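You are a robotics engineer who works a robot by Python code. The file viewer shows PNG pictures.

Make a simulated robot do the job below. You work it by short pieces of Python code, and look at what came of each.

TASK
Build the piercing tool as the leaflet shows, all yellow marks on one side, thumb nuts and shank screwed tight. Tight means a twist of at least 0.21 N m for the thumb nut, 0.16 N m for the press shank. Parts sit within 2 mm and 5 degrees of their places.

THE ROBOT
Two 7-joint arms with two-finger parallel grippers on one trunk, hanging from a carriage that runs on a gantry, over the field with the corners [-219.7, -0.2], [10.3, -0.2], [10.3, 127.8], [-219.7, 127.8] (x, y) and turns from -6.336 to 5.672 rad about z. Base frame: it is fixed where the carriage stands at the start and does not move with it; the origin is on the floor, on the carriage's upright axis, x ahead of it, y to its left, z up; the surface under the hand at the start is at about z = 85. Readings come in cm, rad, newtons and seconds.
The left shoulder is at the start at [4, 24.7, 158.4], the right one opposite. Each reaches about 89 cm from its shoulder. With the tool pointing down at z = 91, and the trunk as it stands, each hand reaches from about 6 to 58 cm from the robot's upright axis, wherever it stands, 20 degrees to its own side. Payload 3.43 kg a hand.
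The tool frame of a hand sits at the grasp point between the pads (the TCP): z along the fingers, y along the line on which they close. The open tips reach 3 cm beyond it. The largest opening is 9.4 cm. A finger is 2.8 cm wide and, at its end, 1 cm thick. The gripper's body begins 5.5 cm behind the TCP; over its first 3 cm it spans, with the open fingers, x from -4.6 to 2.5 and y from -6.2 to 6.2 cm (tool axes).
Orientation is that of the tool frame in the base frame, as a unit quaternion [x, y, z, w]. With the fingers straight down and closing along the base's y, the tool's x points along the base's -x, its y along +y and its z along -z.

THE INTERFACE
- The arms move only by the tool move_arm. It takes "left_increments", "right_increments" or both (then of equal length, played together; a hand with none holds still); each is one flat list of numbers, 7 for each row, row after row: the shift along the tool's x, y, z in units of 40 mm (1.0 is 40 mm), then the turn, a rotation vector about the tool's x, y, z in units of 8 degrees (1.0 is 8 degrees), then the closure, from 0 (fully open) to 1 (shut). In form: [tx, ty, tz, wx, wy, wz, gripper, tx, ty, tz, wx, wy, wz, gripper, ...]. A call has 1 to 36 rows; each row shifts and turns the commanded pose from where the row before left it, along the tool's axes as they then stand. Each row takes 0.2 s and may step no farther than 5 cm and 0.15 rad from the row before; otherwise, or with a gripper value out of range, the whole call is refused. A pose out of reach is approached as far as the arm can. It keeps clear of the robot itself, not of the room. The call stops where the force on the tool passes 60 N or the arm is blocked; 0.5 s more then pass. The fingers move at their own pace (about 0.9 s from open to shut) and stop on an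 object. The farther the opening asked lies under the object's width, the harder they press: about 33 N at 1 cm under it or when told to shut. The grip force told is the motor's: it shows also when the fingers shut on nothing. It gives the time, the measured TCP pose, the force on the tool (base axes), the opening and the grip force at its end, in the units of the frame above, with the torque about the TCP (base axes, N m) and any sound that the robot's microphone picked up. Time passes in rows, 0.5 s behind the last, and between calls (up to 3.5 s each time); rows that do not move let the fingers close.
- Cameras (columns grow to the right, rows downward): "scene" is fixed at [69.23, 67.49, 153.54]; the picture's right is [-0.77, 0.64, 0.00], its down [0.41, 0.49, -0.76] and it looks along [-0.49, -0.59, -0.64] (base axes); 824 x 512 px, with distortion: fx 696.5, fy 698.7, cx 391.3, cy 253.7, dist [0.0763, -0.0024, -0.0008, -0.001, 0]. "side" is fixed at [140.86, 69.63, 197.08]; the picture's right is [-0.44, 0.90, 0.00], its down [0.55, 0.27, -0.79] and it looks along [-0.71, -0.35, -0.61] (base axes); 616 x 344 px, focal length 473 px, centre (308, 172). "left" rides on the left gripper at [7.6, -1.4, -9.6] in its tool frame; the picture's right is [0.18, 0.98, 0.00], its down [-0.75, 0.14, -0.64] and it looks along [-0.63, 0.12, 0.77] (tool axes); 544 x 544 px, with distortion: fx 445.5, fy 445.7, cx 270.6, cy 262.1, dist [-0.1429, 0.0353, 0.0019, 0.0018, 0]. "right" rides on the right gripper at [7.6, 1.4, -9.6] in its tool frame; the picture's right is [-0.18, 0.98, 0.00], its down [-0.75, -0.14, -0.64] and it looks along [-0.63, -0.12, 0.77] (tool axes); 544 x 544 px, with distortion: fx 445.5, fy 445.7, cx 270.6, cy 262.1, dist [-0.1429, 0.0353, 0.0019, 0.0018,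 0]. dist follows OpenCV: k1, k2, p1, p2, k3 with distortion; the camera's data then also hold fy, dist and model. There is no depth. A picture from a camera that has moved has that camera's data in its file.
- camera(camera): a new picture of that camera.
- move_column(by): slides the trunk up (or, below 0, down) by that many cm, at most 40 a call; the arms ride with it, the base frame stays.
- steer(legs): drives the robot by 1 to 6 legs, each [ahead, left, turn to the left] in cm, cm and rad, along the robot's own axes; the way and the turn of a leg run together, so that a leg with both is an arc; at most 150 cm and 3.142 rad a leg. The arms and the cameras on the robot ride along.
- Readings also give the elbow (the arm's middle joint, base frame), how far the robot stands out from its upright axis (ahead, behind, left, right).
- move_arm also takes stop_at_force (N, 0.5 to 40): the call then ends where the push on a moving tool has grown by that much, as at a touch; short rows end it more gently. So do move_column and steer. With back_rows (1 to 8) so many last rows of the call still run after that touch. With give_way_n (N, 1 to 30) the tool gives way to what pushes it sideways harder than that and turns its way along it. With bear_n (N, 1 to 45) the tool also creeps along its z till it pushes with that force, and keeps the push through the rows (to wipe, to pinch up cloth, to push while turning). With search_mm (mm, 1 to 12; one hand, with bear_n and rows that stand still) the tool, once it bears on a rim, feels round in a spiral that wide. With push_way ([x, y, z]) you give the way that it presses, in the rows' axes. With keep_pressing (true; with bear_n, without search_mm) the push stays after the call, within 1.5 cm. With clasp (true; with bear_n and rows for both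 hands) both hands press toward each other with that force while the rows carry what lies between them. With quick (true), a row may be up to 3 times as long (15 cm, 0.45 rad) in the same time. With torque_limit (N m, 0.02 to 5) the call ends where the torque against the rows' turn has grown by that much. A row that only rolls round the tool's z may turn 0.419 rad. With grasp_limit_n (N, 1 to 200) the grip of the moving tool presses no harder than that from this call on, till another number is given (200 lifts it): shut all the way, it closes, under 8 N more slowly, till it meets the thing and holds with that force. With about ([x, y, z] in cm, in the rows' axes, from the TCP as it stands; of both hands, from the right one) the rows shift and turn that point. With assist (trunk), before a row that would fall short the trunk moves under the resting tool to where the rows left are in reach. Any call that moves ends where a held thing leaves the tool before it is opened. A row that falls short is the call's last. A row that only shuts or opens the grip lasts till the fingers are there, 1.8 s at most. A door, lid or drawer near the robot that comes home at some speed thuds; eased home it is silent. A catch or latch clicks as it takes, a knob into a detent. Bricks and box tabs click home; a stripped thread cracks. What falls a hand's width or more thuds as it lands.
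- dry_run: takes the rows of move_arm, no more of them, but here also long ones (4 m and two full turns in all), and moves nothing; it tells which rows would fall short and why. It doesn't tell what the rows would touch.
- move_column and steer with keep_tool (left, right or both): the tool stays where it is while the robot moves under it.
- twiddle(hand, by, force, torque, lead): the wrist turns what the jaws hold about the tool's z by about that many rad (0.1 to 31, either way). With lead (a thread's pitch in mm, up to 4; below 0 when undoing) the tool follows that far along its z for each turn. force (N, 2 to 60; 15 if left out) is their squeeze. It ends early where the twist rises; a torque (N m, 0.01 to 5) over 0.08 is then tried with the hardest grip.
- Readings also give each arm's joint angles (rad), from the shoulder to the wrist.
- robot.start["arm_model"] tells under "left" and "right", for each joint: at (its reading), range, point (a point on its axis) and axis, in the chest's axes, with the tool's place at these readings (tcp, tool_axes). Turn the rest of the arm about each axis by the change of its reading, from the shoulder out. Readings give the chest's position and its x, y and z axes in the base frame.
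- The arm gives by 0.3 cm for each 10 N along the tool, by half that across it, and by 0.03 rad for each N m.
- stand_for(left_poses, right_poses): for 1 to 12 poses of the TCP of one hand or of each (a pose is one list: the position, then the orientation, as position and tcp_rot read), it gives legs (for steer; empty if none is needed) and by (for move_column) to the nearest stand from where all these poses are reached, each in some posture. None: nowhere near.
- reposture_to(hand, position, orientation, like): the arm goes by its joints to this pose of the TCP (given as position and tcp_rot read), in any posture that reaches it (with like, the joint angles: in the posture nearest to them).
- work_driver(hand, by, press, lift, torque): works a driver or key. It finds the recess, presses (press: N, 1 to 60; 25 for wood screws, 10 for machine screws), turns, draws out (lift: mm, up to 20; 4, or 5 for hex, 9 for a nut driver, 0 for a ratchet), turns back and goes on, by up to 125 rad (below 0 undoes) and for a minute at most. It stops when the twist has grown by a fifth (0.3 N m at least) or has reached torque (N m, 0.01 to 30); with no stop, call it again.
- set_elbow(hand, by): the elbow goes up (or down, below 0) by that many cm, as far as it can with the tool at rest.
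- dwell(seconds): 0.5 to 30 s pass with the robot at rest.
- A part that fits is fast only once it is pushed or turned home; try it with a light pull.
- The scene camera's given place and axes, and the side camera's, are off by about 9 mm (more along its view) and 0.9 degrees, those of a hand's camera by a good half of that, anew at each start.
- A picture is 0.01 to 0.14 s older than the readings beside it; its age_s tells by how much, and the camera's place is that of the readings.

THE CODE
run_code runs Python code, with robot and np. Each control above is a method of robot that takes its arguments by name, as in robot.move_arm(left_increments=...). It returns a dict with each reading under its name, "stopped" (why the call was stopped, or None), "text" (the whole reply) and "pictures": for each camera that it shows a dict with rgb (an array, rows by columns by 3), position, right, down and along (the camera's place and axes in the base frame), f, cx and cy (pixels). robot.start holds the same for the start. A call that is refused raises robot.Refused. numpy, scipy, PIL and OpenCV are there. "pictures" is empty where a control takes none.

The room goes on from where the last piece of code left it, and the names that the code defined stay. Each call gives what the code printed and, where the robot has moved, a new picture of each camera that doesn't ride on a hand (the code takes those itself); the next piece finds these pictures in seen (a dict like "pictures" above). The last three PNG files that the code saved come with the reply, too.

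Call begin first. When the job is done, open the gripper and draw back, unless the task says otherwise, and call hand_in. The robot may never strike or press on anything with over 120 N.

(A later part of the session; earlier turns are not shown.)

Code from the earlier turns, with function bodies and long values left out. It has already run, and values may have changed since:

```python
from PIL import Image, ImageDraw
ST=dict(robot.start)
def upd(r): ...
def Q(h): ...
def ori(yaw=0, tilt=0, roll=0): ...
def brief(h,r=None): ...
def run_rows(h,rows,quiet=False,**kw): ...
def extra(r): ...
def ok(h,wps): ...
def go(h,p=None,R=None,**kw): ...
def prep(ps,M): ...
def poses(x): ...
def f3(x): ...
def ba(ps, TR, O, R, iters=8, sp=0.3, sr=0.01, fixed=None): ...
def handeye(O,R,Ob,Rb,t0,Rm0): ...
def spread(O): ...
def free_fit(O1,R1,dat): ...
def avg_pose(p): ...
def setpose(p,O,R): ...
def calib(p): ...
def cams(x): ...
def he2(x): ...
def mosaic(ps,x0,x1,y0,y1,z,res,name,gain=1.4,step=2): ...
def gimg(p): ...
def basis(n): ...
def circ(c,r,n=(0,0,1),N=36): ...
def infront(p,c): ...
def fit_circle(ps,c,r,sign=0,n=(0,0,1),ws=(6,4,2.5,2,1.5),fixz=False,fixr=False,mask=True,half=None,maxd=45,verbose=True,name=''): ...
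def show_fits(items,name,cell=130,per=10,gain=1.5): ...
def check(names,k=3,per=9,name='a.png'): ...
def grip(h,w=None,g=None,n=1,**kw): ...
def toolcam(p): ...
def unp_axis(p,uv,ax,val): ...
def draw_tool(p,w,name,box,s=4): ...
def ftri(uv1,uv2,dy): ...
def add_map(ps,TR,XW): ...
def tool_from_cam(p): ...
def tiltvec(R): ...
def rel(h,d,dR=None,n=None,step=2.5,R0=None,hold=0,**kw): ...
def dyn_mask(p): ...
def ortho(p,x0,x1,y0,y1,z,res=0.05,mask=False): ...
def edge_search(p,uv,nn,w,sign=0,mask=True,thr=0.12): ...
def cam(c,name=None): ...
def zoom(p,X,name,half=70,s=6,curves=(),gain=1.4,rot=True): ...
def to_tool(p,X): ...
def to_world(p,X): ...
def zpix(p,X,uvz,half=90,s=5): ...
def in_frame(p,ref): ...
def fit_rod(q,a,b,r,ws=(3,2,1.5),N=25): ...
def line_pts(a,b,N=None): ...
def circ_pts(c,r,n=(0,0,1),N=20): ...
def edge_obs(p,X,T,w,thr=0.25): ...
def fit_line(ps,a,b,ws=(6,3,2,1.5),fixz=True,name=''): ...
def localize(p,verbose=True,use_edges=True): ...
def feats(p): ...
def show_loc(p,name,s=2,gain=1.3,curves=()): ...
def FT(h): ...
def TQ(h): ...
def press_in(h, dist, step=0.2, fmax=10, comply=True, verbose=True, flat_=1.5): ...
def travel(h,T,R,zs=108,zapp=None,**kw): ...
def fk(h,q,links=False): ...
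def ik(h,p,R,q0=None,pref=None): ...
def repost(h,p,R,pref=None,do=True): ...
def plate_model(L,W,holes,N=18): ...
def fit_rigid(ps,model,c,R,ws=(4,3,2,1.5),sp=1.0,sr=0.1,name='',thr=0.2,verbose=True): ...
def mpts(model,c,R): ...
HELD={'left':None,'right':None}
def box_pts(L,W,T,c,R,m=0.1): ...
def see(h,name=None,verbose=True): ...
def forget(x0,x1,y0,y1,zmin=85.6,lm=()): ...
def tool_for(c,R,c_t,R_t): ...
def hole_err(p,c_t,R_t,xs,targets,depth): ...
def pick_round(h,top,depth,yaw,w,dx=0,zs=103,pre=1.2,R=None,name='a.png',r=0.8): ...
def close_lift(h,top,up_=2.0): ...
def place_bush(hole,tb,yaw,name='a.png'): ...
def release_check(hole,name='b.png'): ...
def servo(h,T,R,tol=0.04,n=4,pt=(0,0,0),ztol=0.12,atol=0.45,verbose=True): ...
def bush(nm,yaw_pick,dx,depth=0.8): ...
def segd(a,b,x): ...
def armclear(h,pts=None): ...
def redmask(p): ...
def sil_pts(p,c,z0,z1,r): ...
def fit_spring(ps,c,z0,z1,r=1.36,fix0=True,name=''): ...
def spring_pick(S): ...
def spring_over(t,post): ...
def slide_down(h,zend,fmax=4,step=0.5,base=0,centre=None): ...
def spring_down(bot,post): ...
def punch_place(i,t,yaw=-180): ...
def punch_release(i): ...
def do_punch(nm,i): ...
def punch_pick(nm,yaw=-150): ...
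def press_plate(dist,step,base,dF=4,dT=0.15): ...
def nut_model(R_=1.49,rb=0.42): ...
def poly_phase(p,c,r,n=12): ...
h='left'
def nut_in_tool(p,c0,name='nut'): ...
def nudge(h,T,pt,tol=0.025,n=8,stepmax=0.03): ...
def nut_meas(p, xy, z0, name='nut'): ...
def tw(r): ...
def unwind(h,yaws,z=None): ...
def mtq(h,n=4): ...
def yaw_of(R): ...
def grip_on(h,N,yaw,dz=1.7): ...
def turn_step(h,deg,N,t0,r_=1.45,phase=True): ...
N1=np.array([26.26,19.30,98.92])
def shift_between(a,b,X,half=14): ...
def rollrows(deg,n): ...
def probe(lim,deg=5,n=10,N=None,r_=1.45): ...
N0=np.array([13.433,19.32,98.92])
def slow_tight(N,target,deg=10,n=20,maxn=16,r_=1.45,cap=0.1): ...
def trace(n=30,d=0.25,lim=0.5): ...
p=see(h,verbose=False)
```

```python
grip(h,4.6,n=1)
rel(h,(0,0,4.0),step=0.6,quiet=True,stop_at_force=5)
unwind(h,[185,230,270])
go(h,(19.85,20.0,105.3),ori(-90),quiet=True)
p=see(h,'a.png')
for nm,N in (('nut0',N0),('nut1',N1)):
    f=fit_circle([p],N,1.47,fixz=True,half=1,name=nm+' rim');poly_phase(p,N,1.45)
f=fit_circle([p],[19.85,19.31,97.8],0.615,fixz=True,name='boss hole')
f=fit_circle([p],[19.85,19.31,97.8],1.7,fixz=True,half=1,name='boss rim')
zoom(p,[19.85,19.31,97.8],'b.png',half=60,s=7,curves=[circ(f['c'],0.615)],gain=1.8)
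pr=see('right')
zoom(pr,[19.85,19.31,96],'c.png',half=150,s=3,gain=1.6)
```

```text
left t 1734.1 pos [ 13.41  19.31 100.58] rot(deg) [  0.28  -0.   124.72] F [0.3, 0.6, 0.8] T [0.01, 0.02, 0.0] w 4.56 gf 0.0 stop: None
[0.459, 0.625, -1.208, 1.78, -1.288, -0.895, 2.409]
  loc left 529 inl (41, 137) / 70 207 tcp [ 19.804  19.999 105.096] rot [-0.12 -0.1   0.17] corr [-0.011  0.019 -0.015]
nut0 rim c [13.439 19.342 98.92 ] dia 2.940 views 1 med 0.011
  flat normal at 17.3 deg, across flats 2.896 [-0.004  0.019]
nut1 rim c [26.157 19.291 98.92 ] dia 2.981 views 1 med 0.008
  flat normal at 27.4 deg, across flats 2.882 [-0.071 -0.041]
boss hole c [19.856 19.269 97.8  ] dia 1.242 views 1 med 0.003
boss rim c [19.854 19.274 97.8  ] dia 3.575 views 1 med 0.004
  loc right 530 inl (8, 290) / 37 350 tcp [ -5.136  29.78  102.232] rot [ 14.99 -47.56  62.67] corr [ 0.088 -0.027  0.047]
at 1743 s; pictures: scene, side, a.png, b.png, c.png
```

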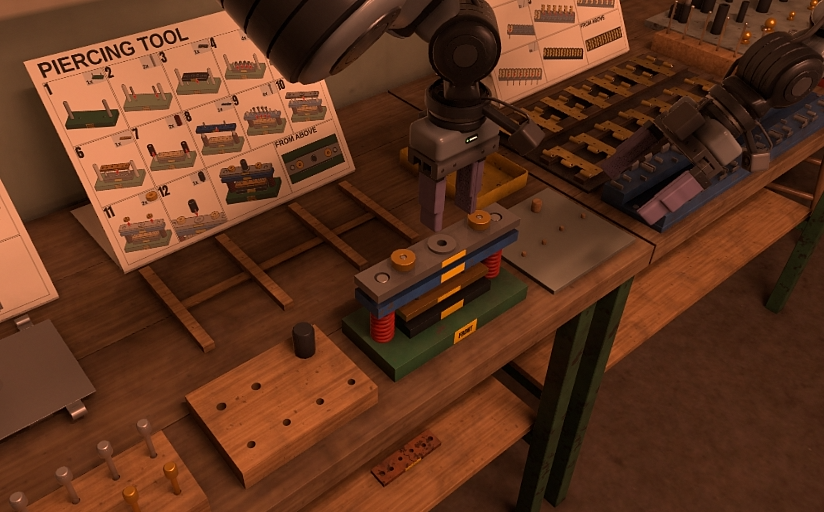

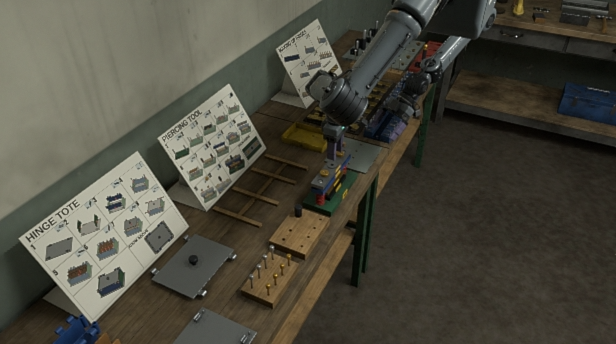

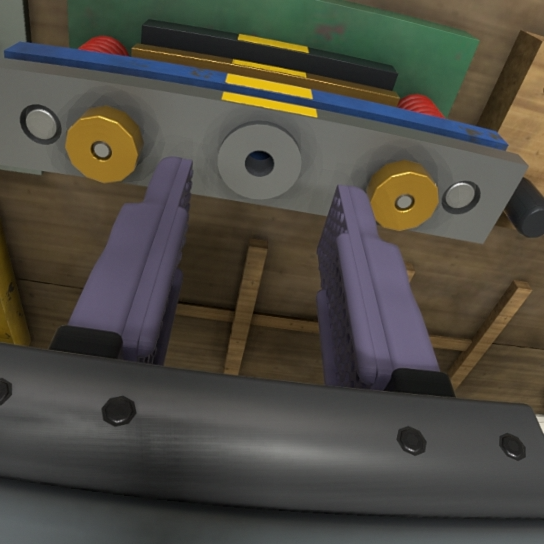

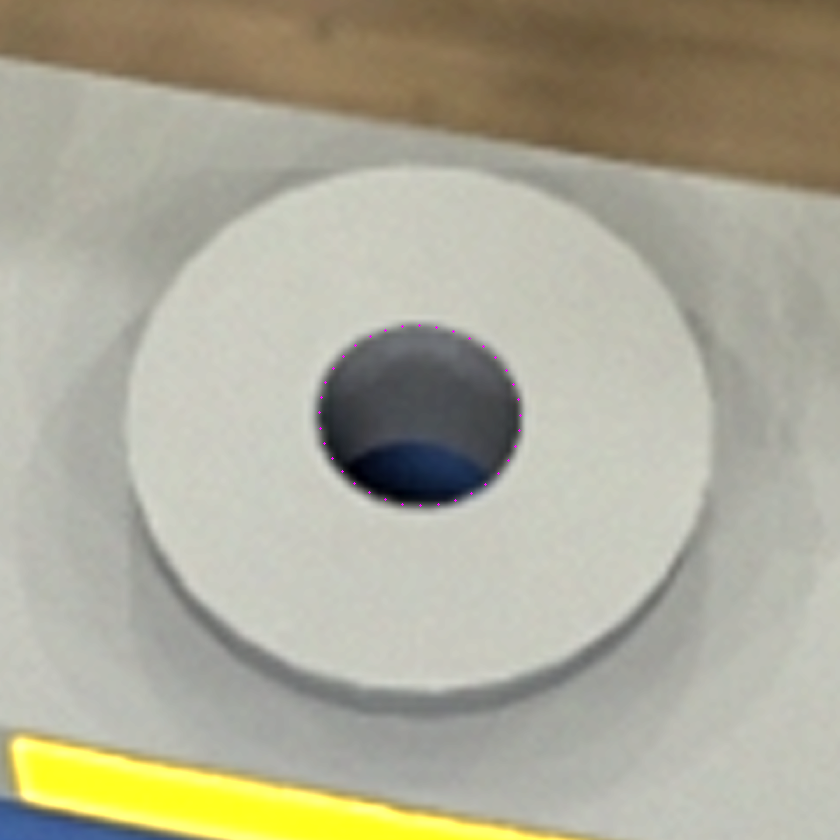

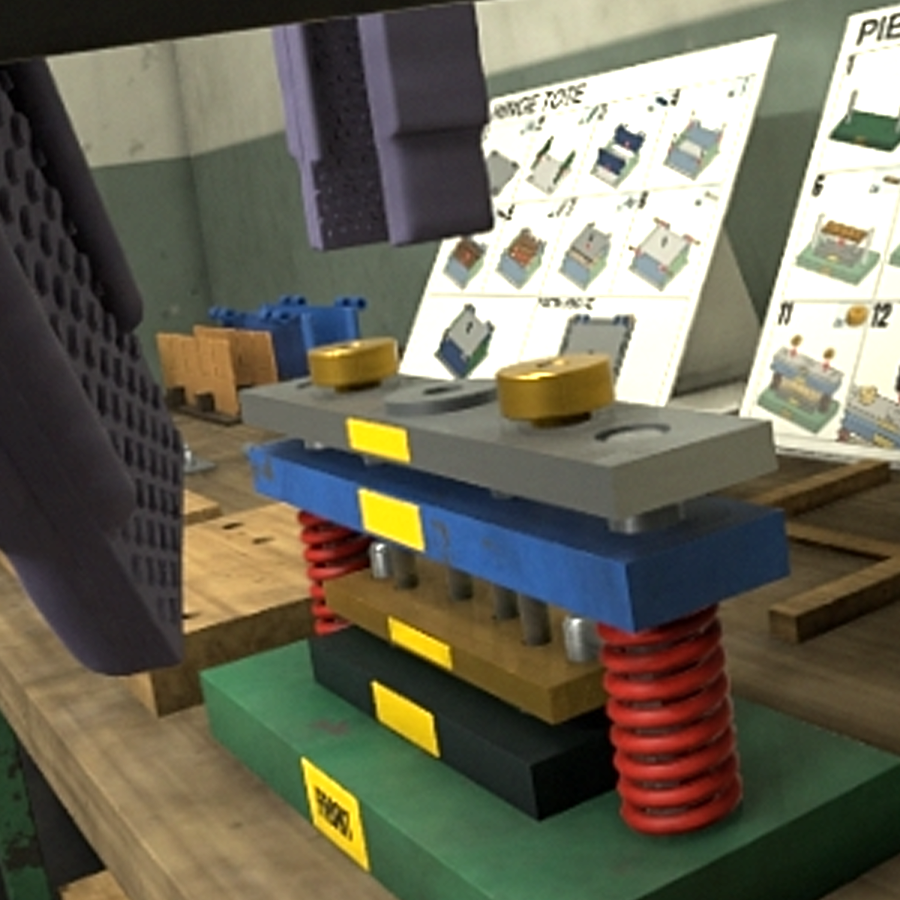

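```python
BOSS=np.array([19.853,19.285,97.8])
r=upd(robot.steer(legs=[[0,10,0]]));extra(r);brief('left');brief('right')
SH=np.array([38.81,15.75,91.8])
print(ok(h,[((38.8,15.75,104),ori(-140)),((38.8,15.75,92.3),ori(-170))]))
go(h,(38.8,16.0,104),ori(-140),step=2)
p1=see(h,'a.png');print(ST['left_joint angles'],ST['left_elbow'])
zoom(p1,SH,'b.png',half=70,s=6,curves=[circ(SH,1.28),circ(SH-[0,0,3.7],1.28)],gain=2.2)
```

```text
left t 1744.3 pos [ 29.97  20.   105.09] rot(deg) [ -0.13   0.   -89.84] F [-0.6, 0.3, -0.2] T [0.03, -0.02, -0.02] w 4.56 gf 0.1 stop: None
right t 1744.3 pos [  4.96  29.91 102.22] rot(deg) [-10.92 -44.16 -26.  ] F [0.5, -0.2, 0.2] T [-0.01, -0.01, -0.01] w 9.38 gf 0.1 stop: None
True
left t 1746.3 pos [ 38.59  15.99 104.06] rot(deg) [   0.3    -0.15 -140.23] F [0.1, 0.4, 0.1] T [0.02, 0.06, 0.02] w 4.56 gf 0.1 stop: None
  loc left 531 inl (61, 68) / 109 83 tcp [ 38.61   15.987 104.042] rot [  0.13  -0.26 -50.22] corr [ 0.048 -0.011 -0.058]
[0.525, 0.97, -1.255, 1.758, -1.028, -0.618, 1.204] [59.47, 31.77, 143.66]
at 1746 s; pictures: scene, side, a.png, b.png
```

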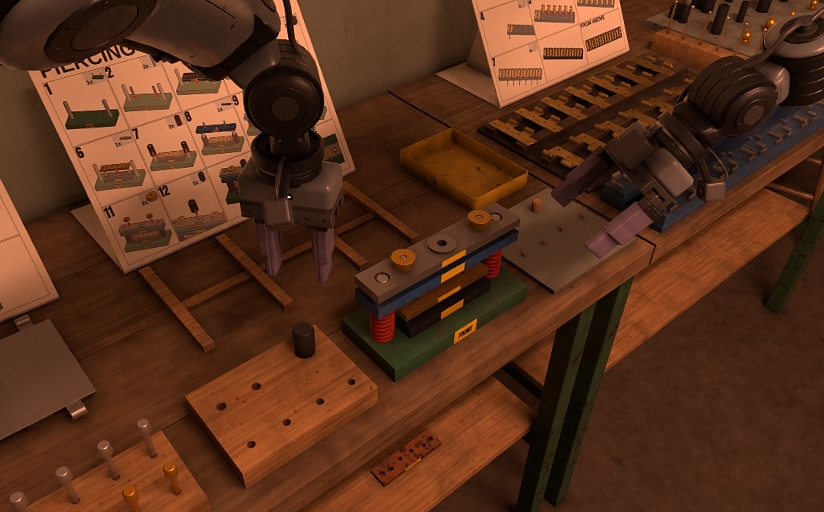

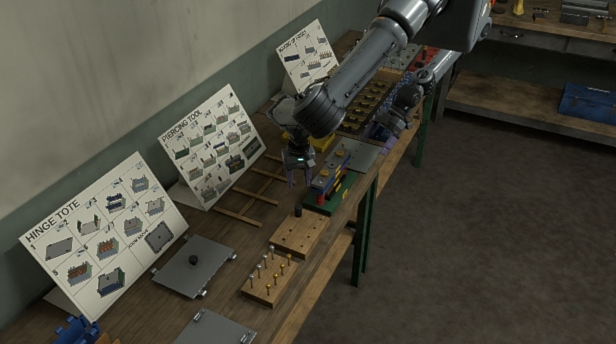

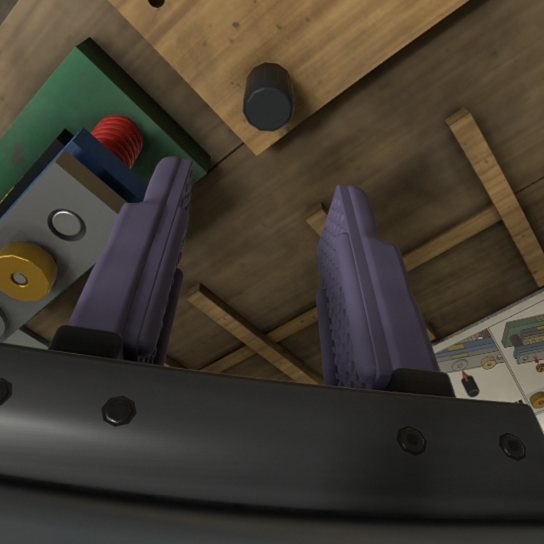

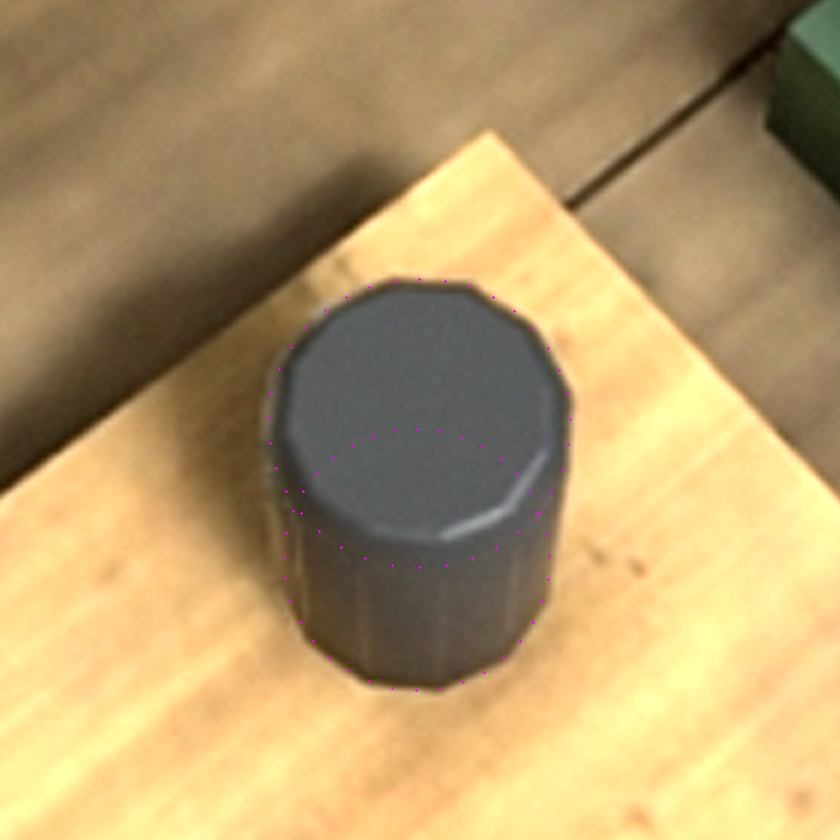

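```python
go(h,(38.8,15.75,98.5),ori(-172),step=1.5,stop_at_force=5)
p2=see(h,'a.png')
ft=fit_circle([p1,p2],SH+[0,0,0.3],1.12,name='top face',ws=(3,2,1.5))
fb=fit_circle([p1,p2],SH-[0,0,3.7],1.28,name='bottom',half=-1,fixz=True,ws=(3,2,1.5))
ph=poly_phase(p2,SH,1.26);ph=poly_phase(p1,SH,1.26)
zoom(p2,SH,'b.png',half=80,s=5,curves=[circ(ft['c'],ft['r']),circ(fb['c'],fb['r'])],gain=2.2)
```

```text
left t 1749.0 pos [38.97 15.82 98.28] rot(deg) [  -0.52    0.34 -171.97] F [0.6, -0.5, -0.5] T [0.04, 0.01, -0.01] w 4.56 gf 0.1 stop: None
  loc left 532 inl (42, 45) / 76 54 tcp [38.953 15.806 98.302] rot [ -0.02   0.46 -81.82] corr [-0.006 -0.042  0.01 ]
top face c [38.689 15.683 91.759] dia 2.336 views 2 med 0.019
bottom c [38.784 15.723 88.1  ] dia 2.644 views 2 med 0.012
  flat normal at 14.0 deg, across flats 2.523 [0.02  0.014]
  flat normal at 16.4 deg, across flats 2.509 [-0.019  0.005]
at 1749 s; pictures: scene, side, a.png, b.png
```

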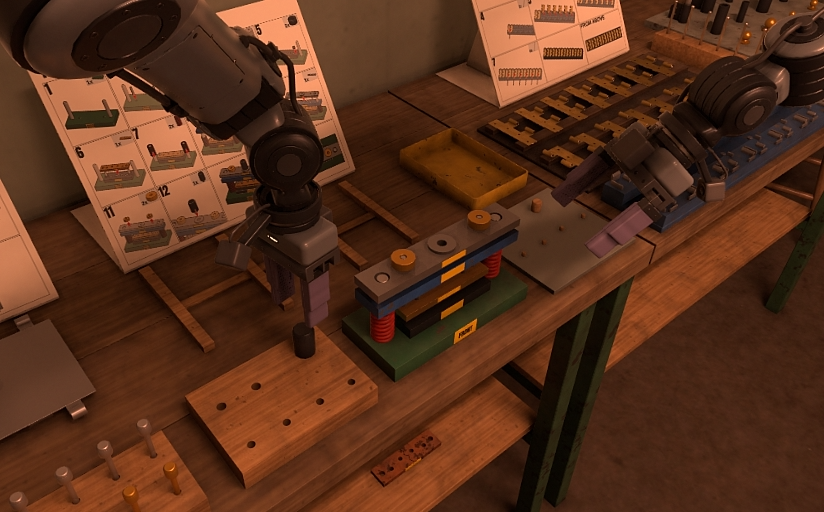

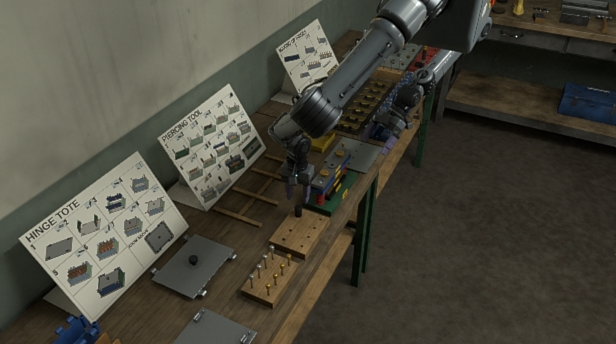

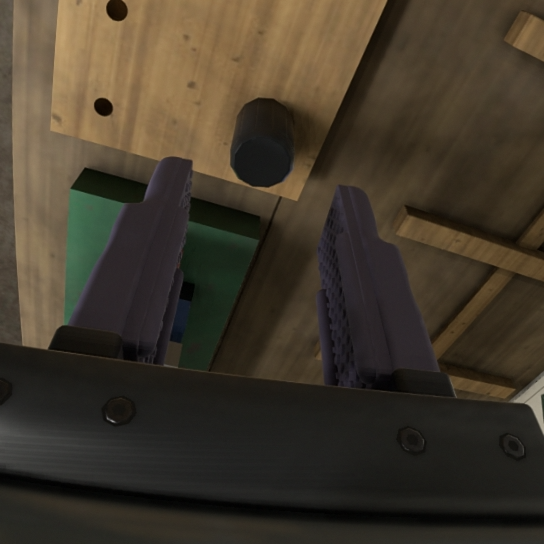

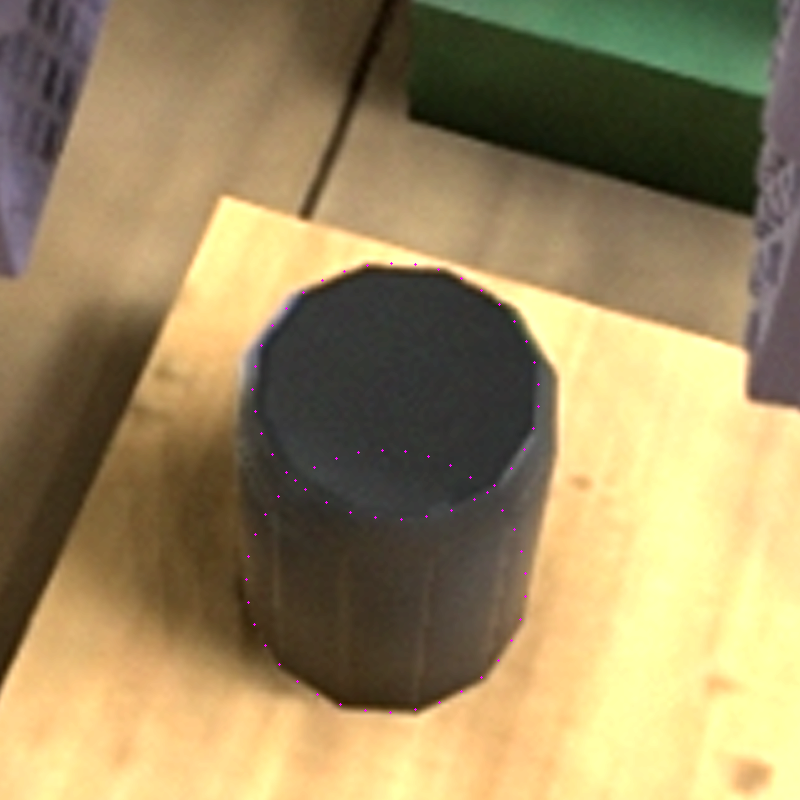

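```python
SH=np.array([38.80,15.73,92.05]);R=ori(-195)
go(h,(38.8,15.73,97),R,step=1.5,stop_at_force=5)
p3=servo(h,SH+[0,0,3.5],R,pt=(0,0.035,0),tol=0.06,n=3)
fb=fit_circle([p1,p2,p3],[38.8,15.73,88.1],1.28,name='bottom',half=-1,fixz=True,ws=(3,2,1.5))
ft=fit_circle([p1,p2,p3],SH,1.12,name='top face',half=1,ws=(3,2,1.5))
ph=poly_phase(p3,SH-[0,0,0.25],1.26)
zoom(p3,SH,'b.png',half=90,s=5,curves=[circ(SH,1.13),circ(SH-[0,0,3.95],1.28),circ(SH-[0,0,0.3],1.28)],gain=2.2)
Image.fromarray(p3['rgb']).save('a.png')
```

```text
left t 1750.3 pos [38.81 15.79 97.05] rot(deg) [  0.33   0.17 165.18] F [0.0, -0.2, -0.6] T [0.02, 0.0, 0.02] w 4.56 gf 0.1 stop: None
  servo err [-0.038  0.121 -1.415] ang [ 0.16 -0.19 -0.19] inl (41, 39)
  servo err [ 0.003  0.012 -0.091] ang [ 0.21 -0.16 -0.35] inl (33, 38)
bottom c [38.787 15.734 88.1  ] dia 2.629 views 3 med 0.014
top face c [38.685 15.731 91.699] dia 2.428 views 3 med 0.018
  flat normal at 14.8 deg, across flats 2.540 [0.032 0.004]
at 1752 s; pictures: scene, side, b.png, a.png
```

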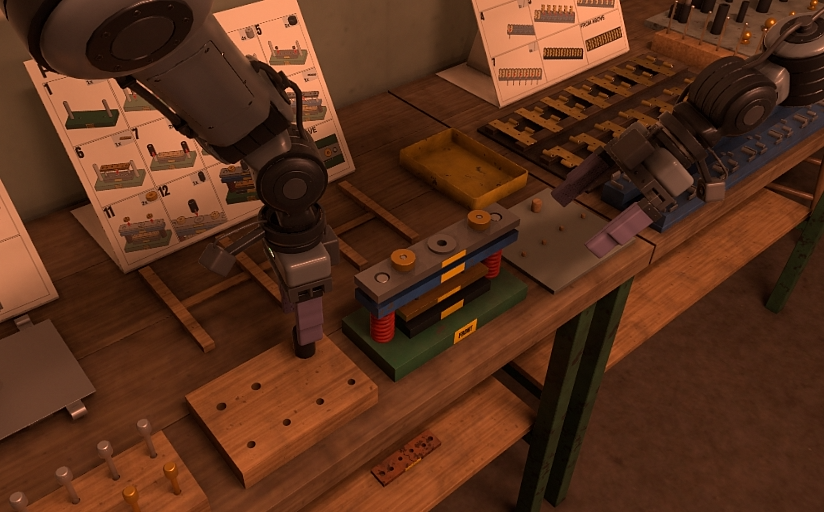

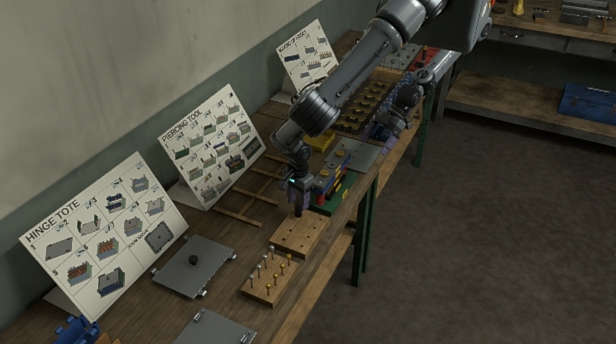

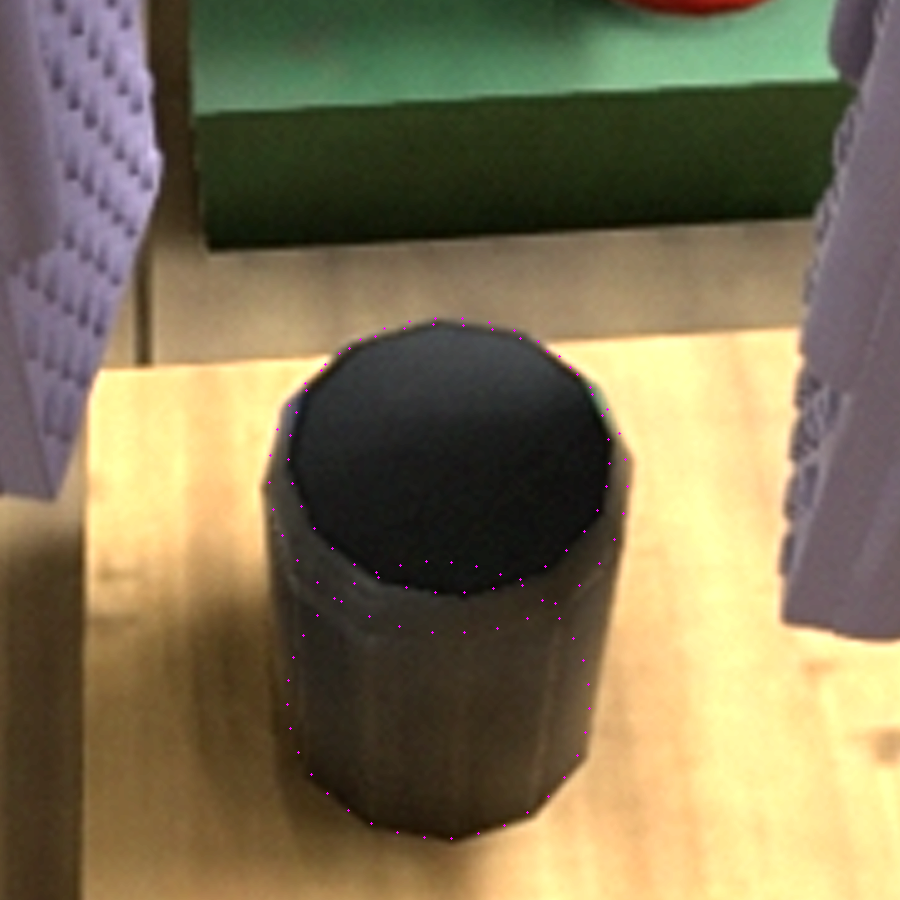

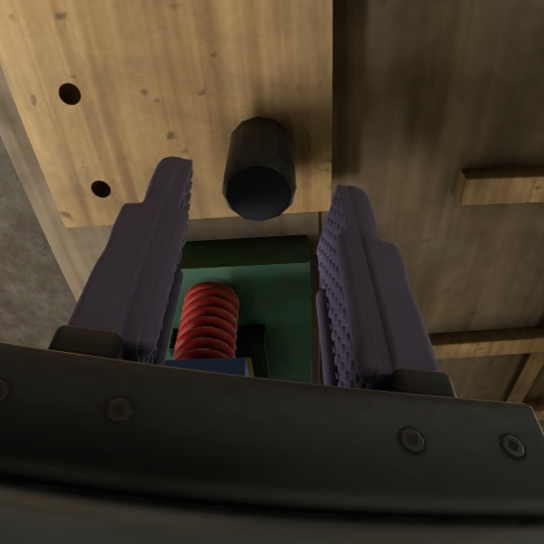

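```python
SH=np.array([38.80,15.73,92.03])
rel(h,SH+[0,0,0.65]-to_world(p3,(0,0.035,0)),step=0.4,stop_at_force=4,R0=p3['Rv'])
p=servo(h,SH+[0,0,0.65],R,pt=(0,0.035,0),tol=0.045,n=4,ztol=0.08)
grip(h,g=1.0,n=1,quiet=True);grip(h,g=1.0,n=2)
pg=see(h,verbose=False);SH_T=to_tool(pg,SH);SH_B=to_tool(pg,[38.79,15.73,88.1]);print('top in tool',SH_T,'shoulder',SH_B)
for i in range(4):
    f=FT(h);lat=np.clip(f[:2]*0.012,-0.05,0.05) if np.hypot(*f[:2])>1.5 else np.zeros(2)
    rel(h,(lat[0],lat[1],0.8),step=0.3,hold=2,stop_at_force=10)
p=see(h,'a.png')
zoom(toolcam(p),SH_T+[0,0,2],'b.png',half=110,s=4,curves=[circ(SH_T,1.13),circ(SH_B,1.28)],gain=2.0)
```

```text
left t 1753.5 pos [38.67 15.73 92.82] rot(deg) [  0.17   0.33 165.41] F [0.3, 0.1, -0.3] T [0.0, -0.01, 0.01] w 4.56 gf 0.1 stop: None
  servo err [ 0.081  0.082 -0.104] ang [ 0.23 -0.13 -0.43] inl (13, 28)
  servo err [ 0.015  0.018 -0.011] ang [ 0.26 -0.11  0.19] inl (13, 25)
left t 1755.6 pos [38.75 15.74 92.72] rot(deg) [ -0.17  -0.33 165.05] F [-0.3, 0.2, -0.1] T [0.02, 0.0, 0.02] w 2.58 gf 32.6 stop: None
top in tool [ 0.022 -0.004  0.645] shoulder [0.006 0.011 4.575]
left t 1756.8 pos [38.78 15.7  93.59] rot(deg) [ -0.17  -0.17 164.94] F [0.0, 0.4, -2.2] T [0.0, 0.03, -0.05] w 2.58 gf 32.5 stop: None
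left t 1758.0 pos [38.84 15.86 94.4 ] rot(deg) [ -0.17  -0.17 165.05] F [0.5, 0.1, -1.5] T [0.03, -0.04, 0.01] w 2.58 gf 32.9 stop: None
left t 1759.3 pos [38.9  15.83 95.13] rot(deg) [ -0.17  -0.17 165.05] F [0.5, -0.2, -1.6] T [-0.01, 0.04, 0.0] w 2.58 gf 32.4 stop: None
left t 1760.5 pos [38.91 15.69 95.88] rot(deg) [ -0.17  -0.17 165.05] F [0.0, 0.0, -0.8] T [0.03, -0.02, 0.01] w 2.58 gf 33.2 stop: None
  loc left 538 inl (38, 2) / 53 2 tcp [38.844 15.705 95.851] rot [   0.16    0.02 -105.08] corr [-0.025 -0.026  0.003]
at 1761 s; pictures: scene, side, a.png, b.png
```

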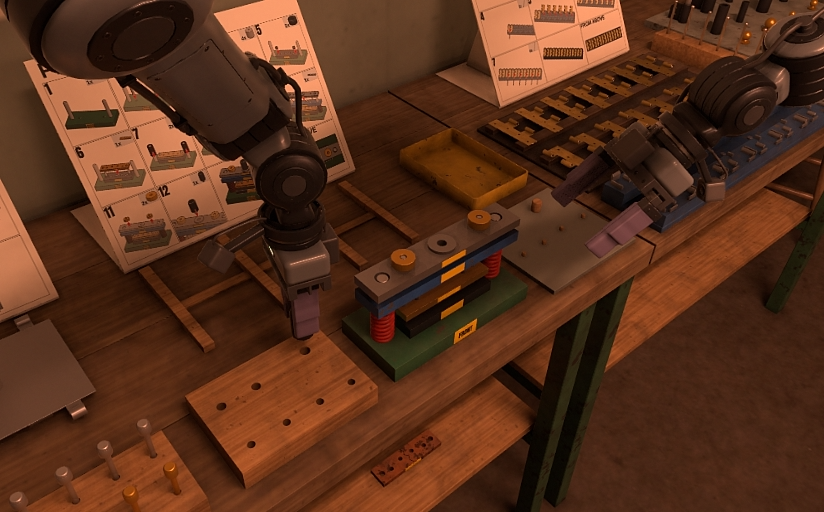

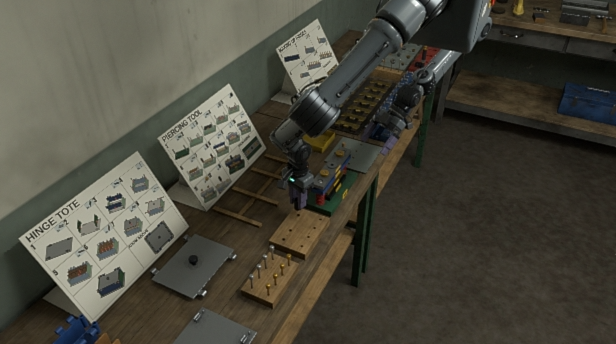

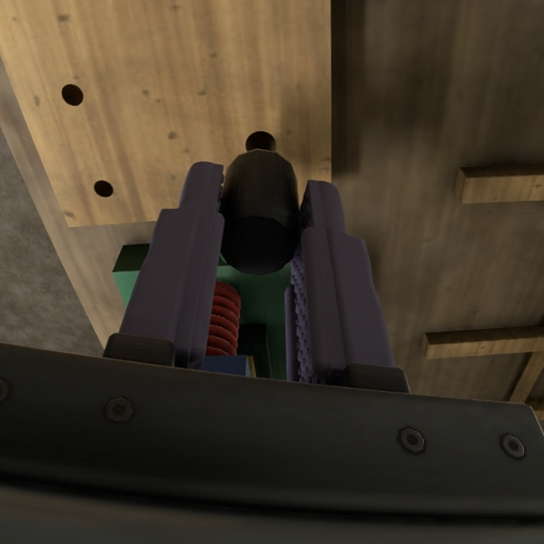

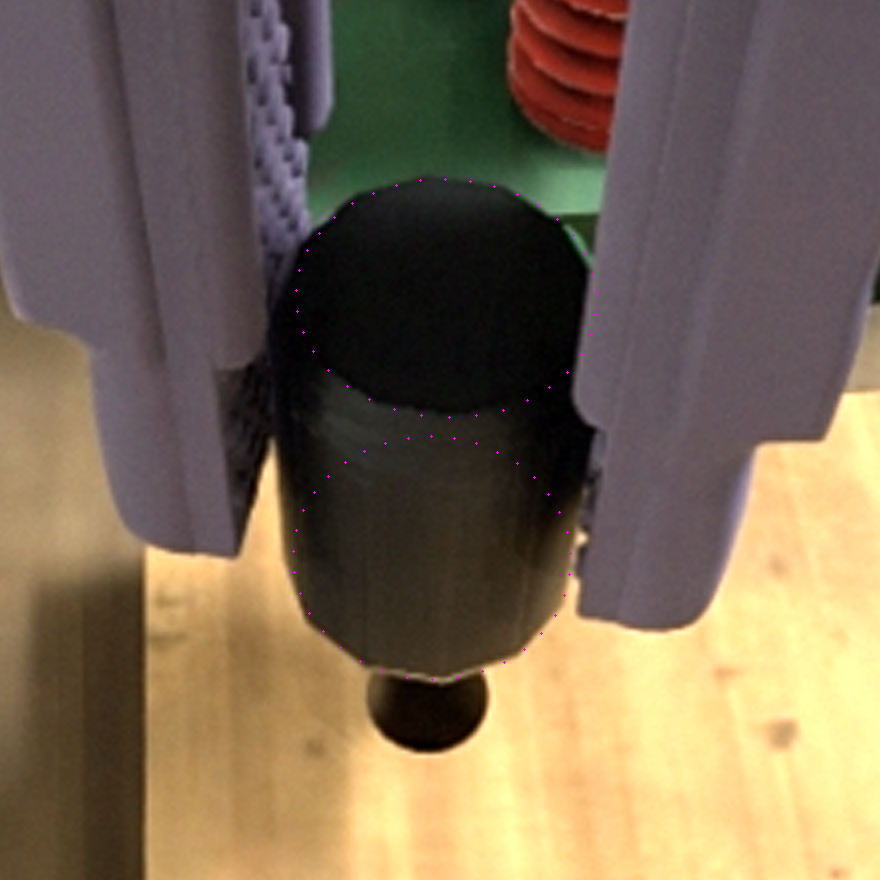

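```python
HELD[h]=np.vstack([circ(SH_T,1.5),circ(SH_B,1.5),circ(SH_B+[0,0,2],0.8)])
go(h,(38.8,15.75,108.2),ori(-195),step=1.5)
print(ST['left_joint angles'])
go(h,(36,19.3,108.2),ori(-140),step=2,quiet=True)
go(h,(30,19.3,108.2),ori(-90),step=2,quiet=True)
r=upd(robot.steer(legs=[[0,-4,0]]));extra(r)
go(h,(19.85,19.3,108.0),ori(-90),step=2)
print(ST['left_joint angles'],ST['left_elbow']);brief('right')
p=see(h,'a.png');pr=see('right','b.png')
sb=to_world(p,SH_B);print(sb)
zoom(pr,sb-[0,0,0.7],'c.png',half=45,s=10,curves=[circ(sb,1.28),circ(sb-[0,0,1.5],0.6)],gain=2.2)
```

```text
left t 1762.8 pos [ 38.72  15.82 108.26] rot(deg) [ -0.17  -0.17 165.05] F [-0.2, 0.0, -2.7] T [0.0, 0.0, -0.01] w 2.58 gf 32.9 stop: None
[0.724, 1.038, -1.424, 1.881, -1.084, -0.557, 0.403]
left t 1769.8 pos [ 20.11  19.27 107.93] rot(deg) [  0.25   0.   -90.24] F [0.2, 0.2, -1.6] T [-0.01, 0.0, -0.03] w 2.58 gf 33.3 stop: None
[0.675, 0.675, -1.419, 1.892, -1.325, -0.775, 2.625] [48.31, 25.62, 139.62]
right t 1769.8 pos [  1.03  29.94 102.12] rot(deg) [-10.8  -44.17 -26.  ] F [0.5, -0.2, 0.1] T [-0.02, 0.03, -0.02] w 9.38 gf 0.1 stop: None
  loc left 539 inl (43, 109) / 62 188 tcp [ 20.15   19.19  107.876] rot [ 0.11 -0.03 -0.19] corr [ 0.045  0.017 -0.042]
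  loc right 540 inl (4, 259) / 31 312 tcp [  1.135  29.807 102.236] rot [ 14.83 -47.58  62.58] corr [ 0.039 -0.107  0.127]
[ 20.168  19.2   103.301]
at 1770 s; pictures: scene, side, a.png, b.png, c.png
```

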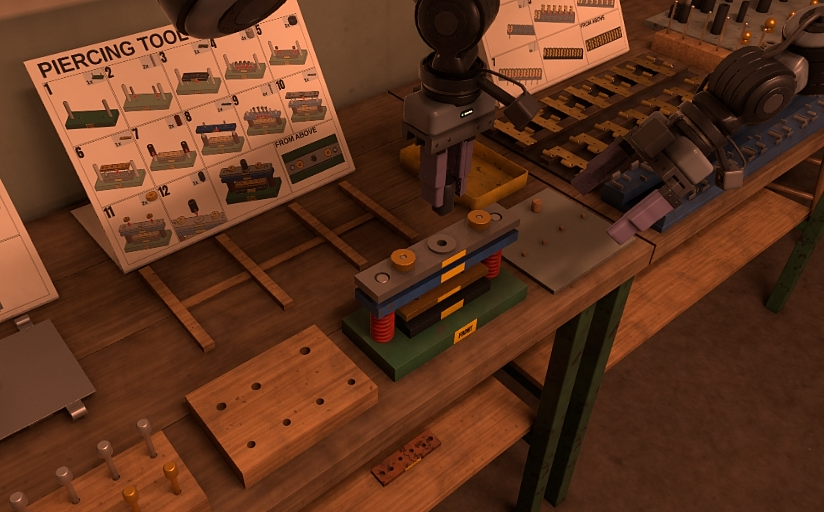

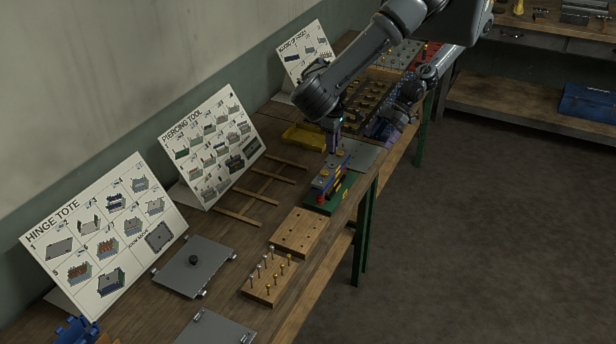

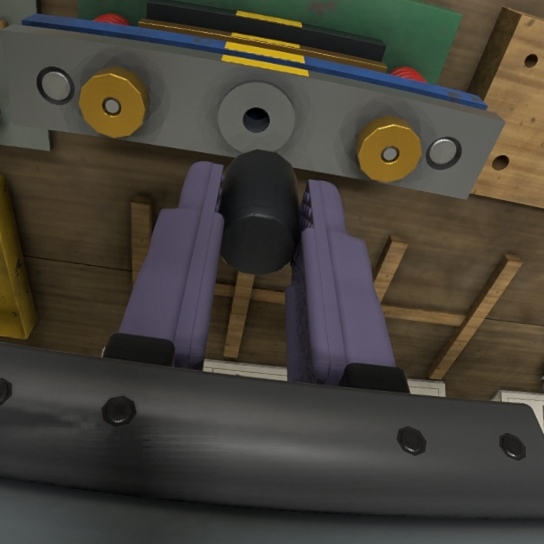

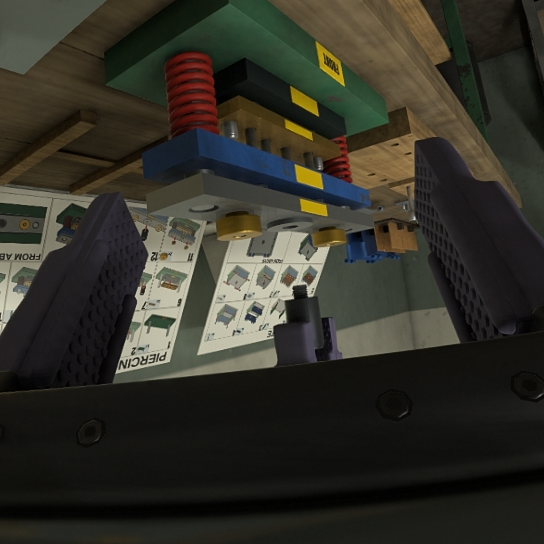

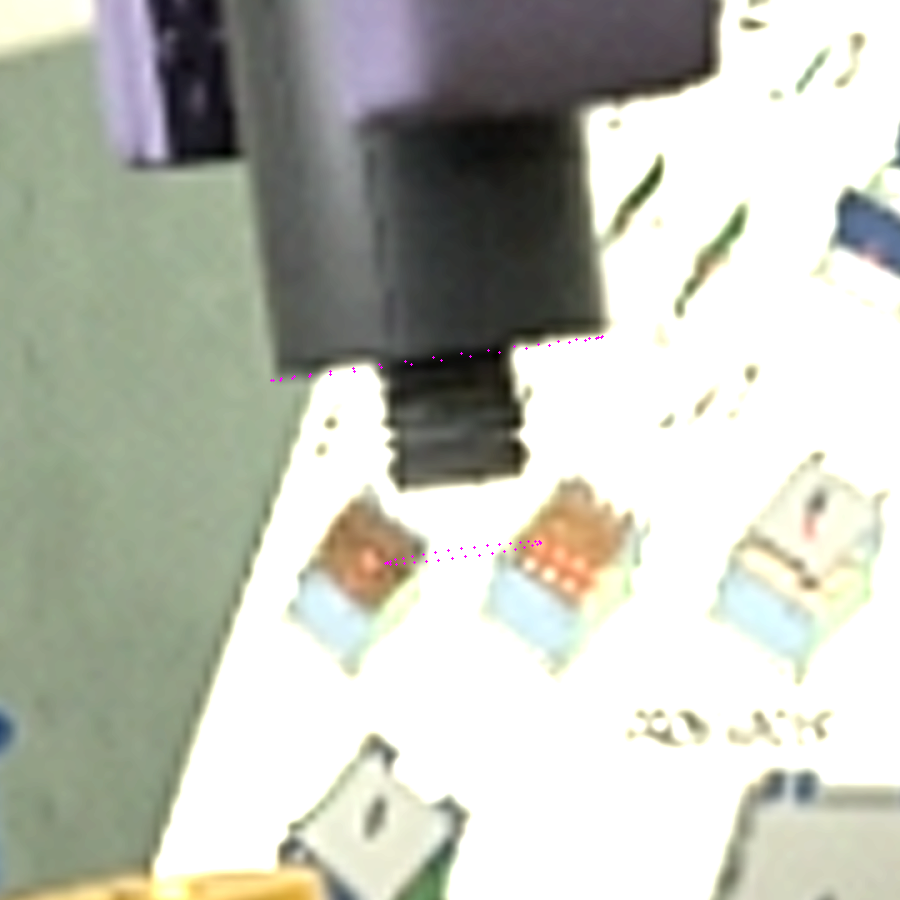

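```python
f=fit_circle([p],BOSS,0.615,fixz=True,name='boss hole')
ST_=SH_B+[0,0,1.0];R=ori(-90)
G=np.array([19.85,19.285,0])
rel(h,G+[0,0,99.0]-to_world(p,ST_),R*p['Rv'].inv(),step=1.0,stop_at_force=4,R0=p['Rv'])
p=servo(h,G+[0,0,98.1],R,pt=ST_,tol=0.04,ztol=0.1,atol=0.4,n=5)
pr=see('right');sb=to_world(p,SH_B);print(sb)
zoom(pr,BOSS+[0,0,0.6],'b.png',half=40,s=11,curves=[circ(sb,1.28),circ(BOSS,0.62)],gain=1.8)
Image.fromarray(p['rgb']).save('a.png')
```

```text
boss hole c [19.856 19.267 97.8  ] dia 1.241 views 1 med 0.006
left t 1771.6 pos [ 19.89  19.23 104.55] rot(deg) [ -0.13   0.   -89.84] F [1.0, 0.0, -1.8] T [0.03, -0.04, 0.01] w 2.58 gf 33.3 stop: None
  servo err [-0.042  0.024 -0.918] ang [ 0.13 -0.04 -0.19] inl (45, 92)
  servo err [ 0.09   0.006 -0.109] ang [ 0.15 -0.07 -0.17] inl (40, 87)
  servo err [0.11  0.013 0.021] ang [ 0.17 -0.08 -0.21] inl (43, 89)
  servo err [-0.054 -0.009 -0.033] ang [ 0.19 -0.08 -0.21] inl (46, 87)
  servo err [-0.021 -0.008  0.033] ang [ 0.18 -0.06 -0.23] inl (48, 86)
  loc right 546 inl (7, 245) / 39 306 tcp [  1.12   29.814 102.232] rot [ 14.81 -47.59  62.58] corr [ 0.045 -0.1    0.13 ]
[19.872 19.296 99.067]
at 1774 s; pictures: scene, side, b.png, a.png
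```

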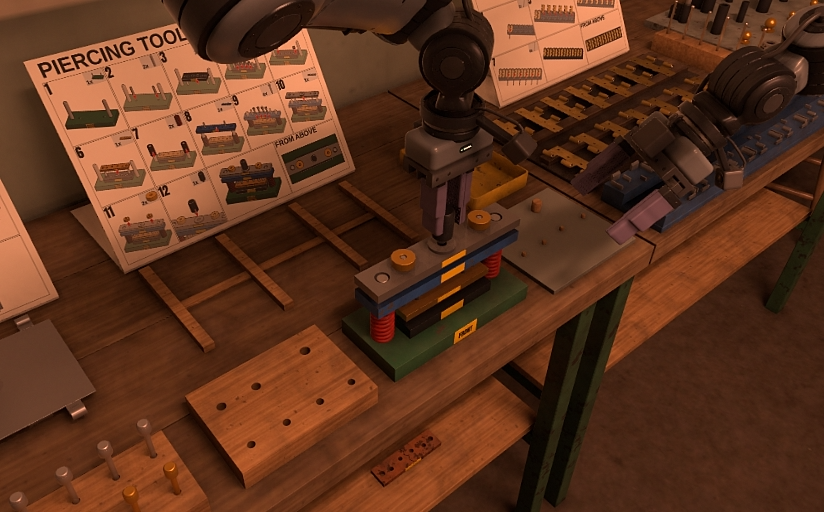

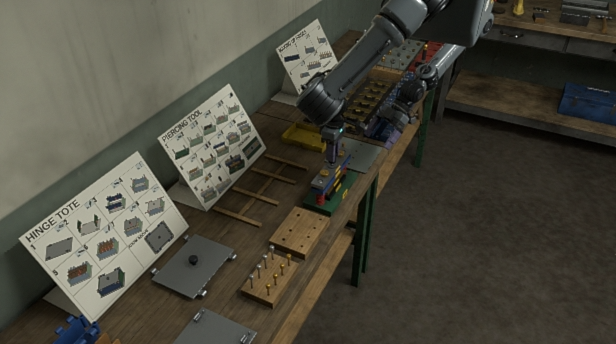

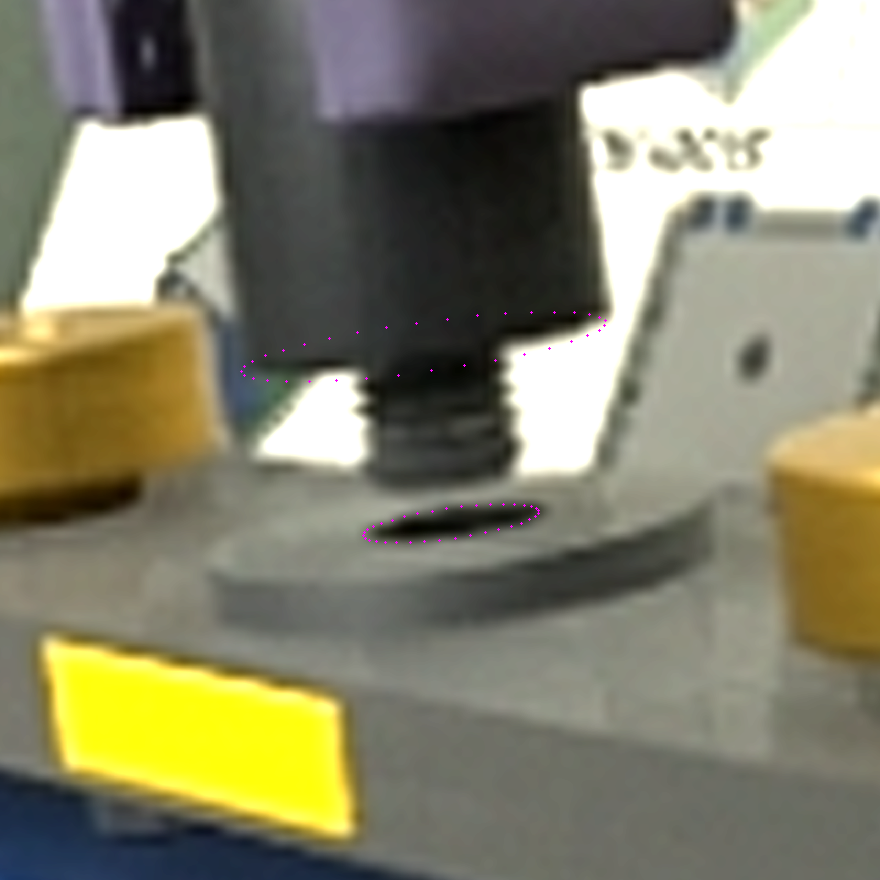

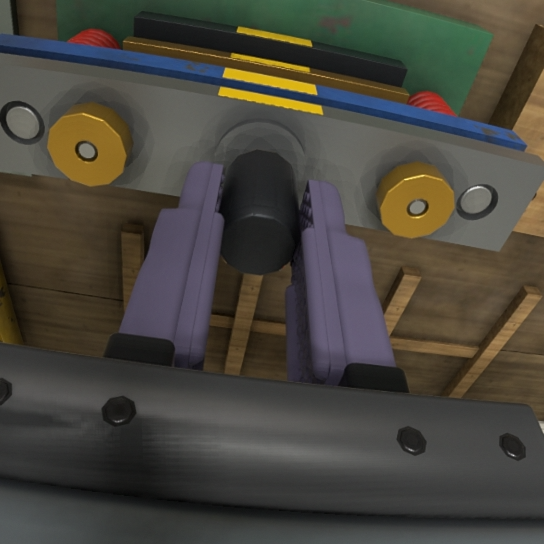

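```python
G=np.array([19.85,19.28,0])
for i in range(14):
    f=FT(h);e=(G-to_world(p,ST_))[:2]
    lat=np.clip(f[:2]*0.012,-0.04,0.04) if np.hypot(*f[:2])>1.8 else (np.clip(e*0.4,-0.02,0.02) if to_world(p,ST_)[2]>97.7 else np.zeros(2))
    rel(h,(lat[0],lat[1],-0.09),hold=3,quiet=True)
    p=see(h,verbose=False);print(i,to_world(p,ST_),'F',FT(h),'T',TQ(h))
    if FT(h)[2]>1.5: break
pr=see('right');sb=to_world(p,SH_B);print(sb)
zoom(pr,BOSS+[0,0,0.6],'b.png',half=40,s=11,curves=[circ(sb,1.28)],gain=1.8)
zoom(toolcam(p),SH_T+[0,0,2],'a.png',half=110,s=4,curves=[circ(SH_T,1.13),circ(SH_B,1.28)],gain=1.6)
```

```text
0 [19.73  19.301 98.012] F [-0.1  1.4 -1.7] T [ 0.02 -0.02 -0.03]
1 [19.739 19.301 97.928] F [ 0.6  0.5 -1.6] T [ 0.02 -0.01  0.01]
2 [19.88  19.318 97.813] F [ 0.3  0.1 -1.5] T [ 0.01 -0.01  0.02]
3 [19.815 19.256 97.768] F [ 0.3  0.9 -1.3] T [ 0.01  0.01 -0.05]
4 [19.88  19.349 97.73 ] F [-0.2  0.2 -1.2] T [ 0.03  0.   -0.02]
5 [19.83  19.319 97.569] F [ 0.3 -1.2 -1.7] T [-0.03  0.01  0.  ]
6 [19.838 19.308 97.491] F [-0.1 -1.1 -2.3] T [ 0.14 -0.04 -0.01]
7 [19.84  19.301 97.483] F [-0.6 -0.4  1. ] T [ 0.15 -0.03  0.  ]
8 [19.839 19.297 97.483] F [0.3 0.3 1.7] T [ 0.21 -0.02  0.01]
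  loc right 556 inl (4, 237) / 38 290 tcp [  1.144  29.788 102.226] rot [ 14.83 -47.59  62.57] corr [ 0.049 -0.1    0.127]
[19.84  19.295 98.483]
at 1782 s; pictures: scene, side, b.png, a.png
```

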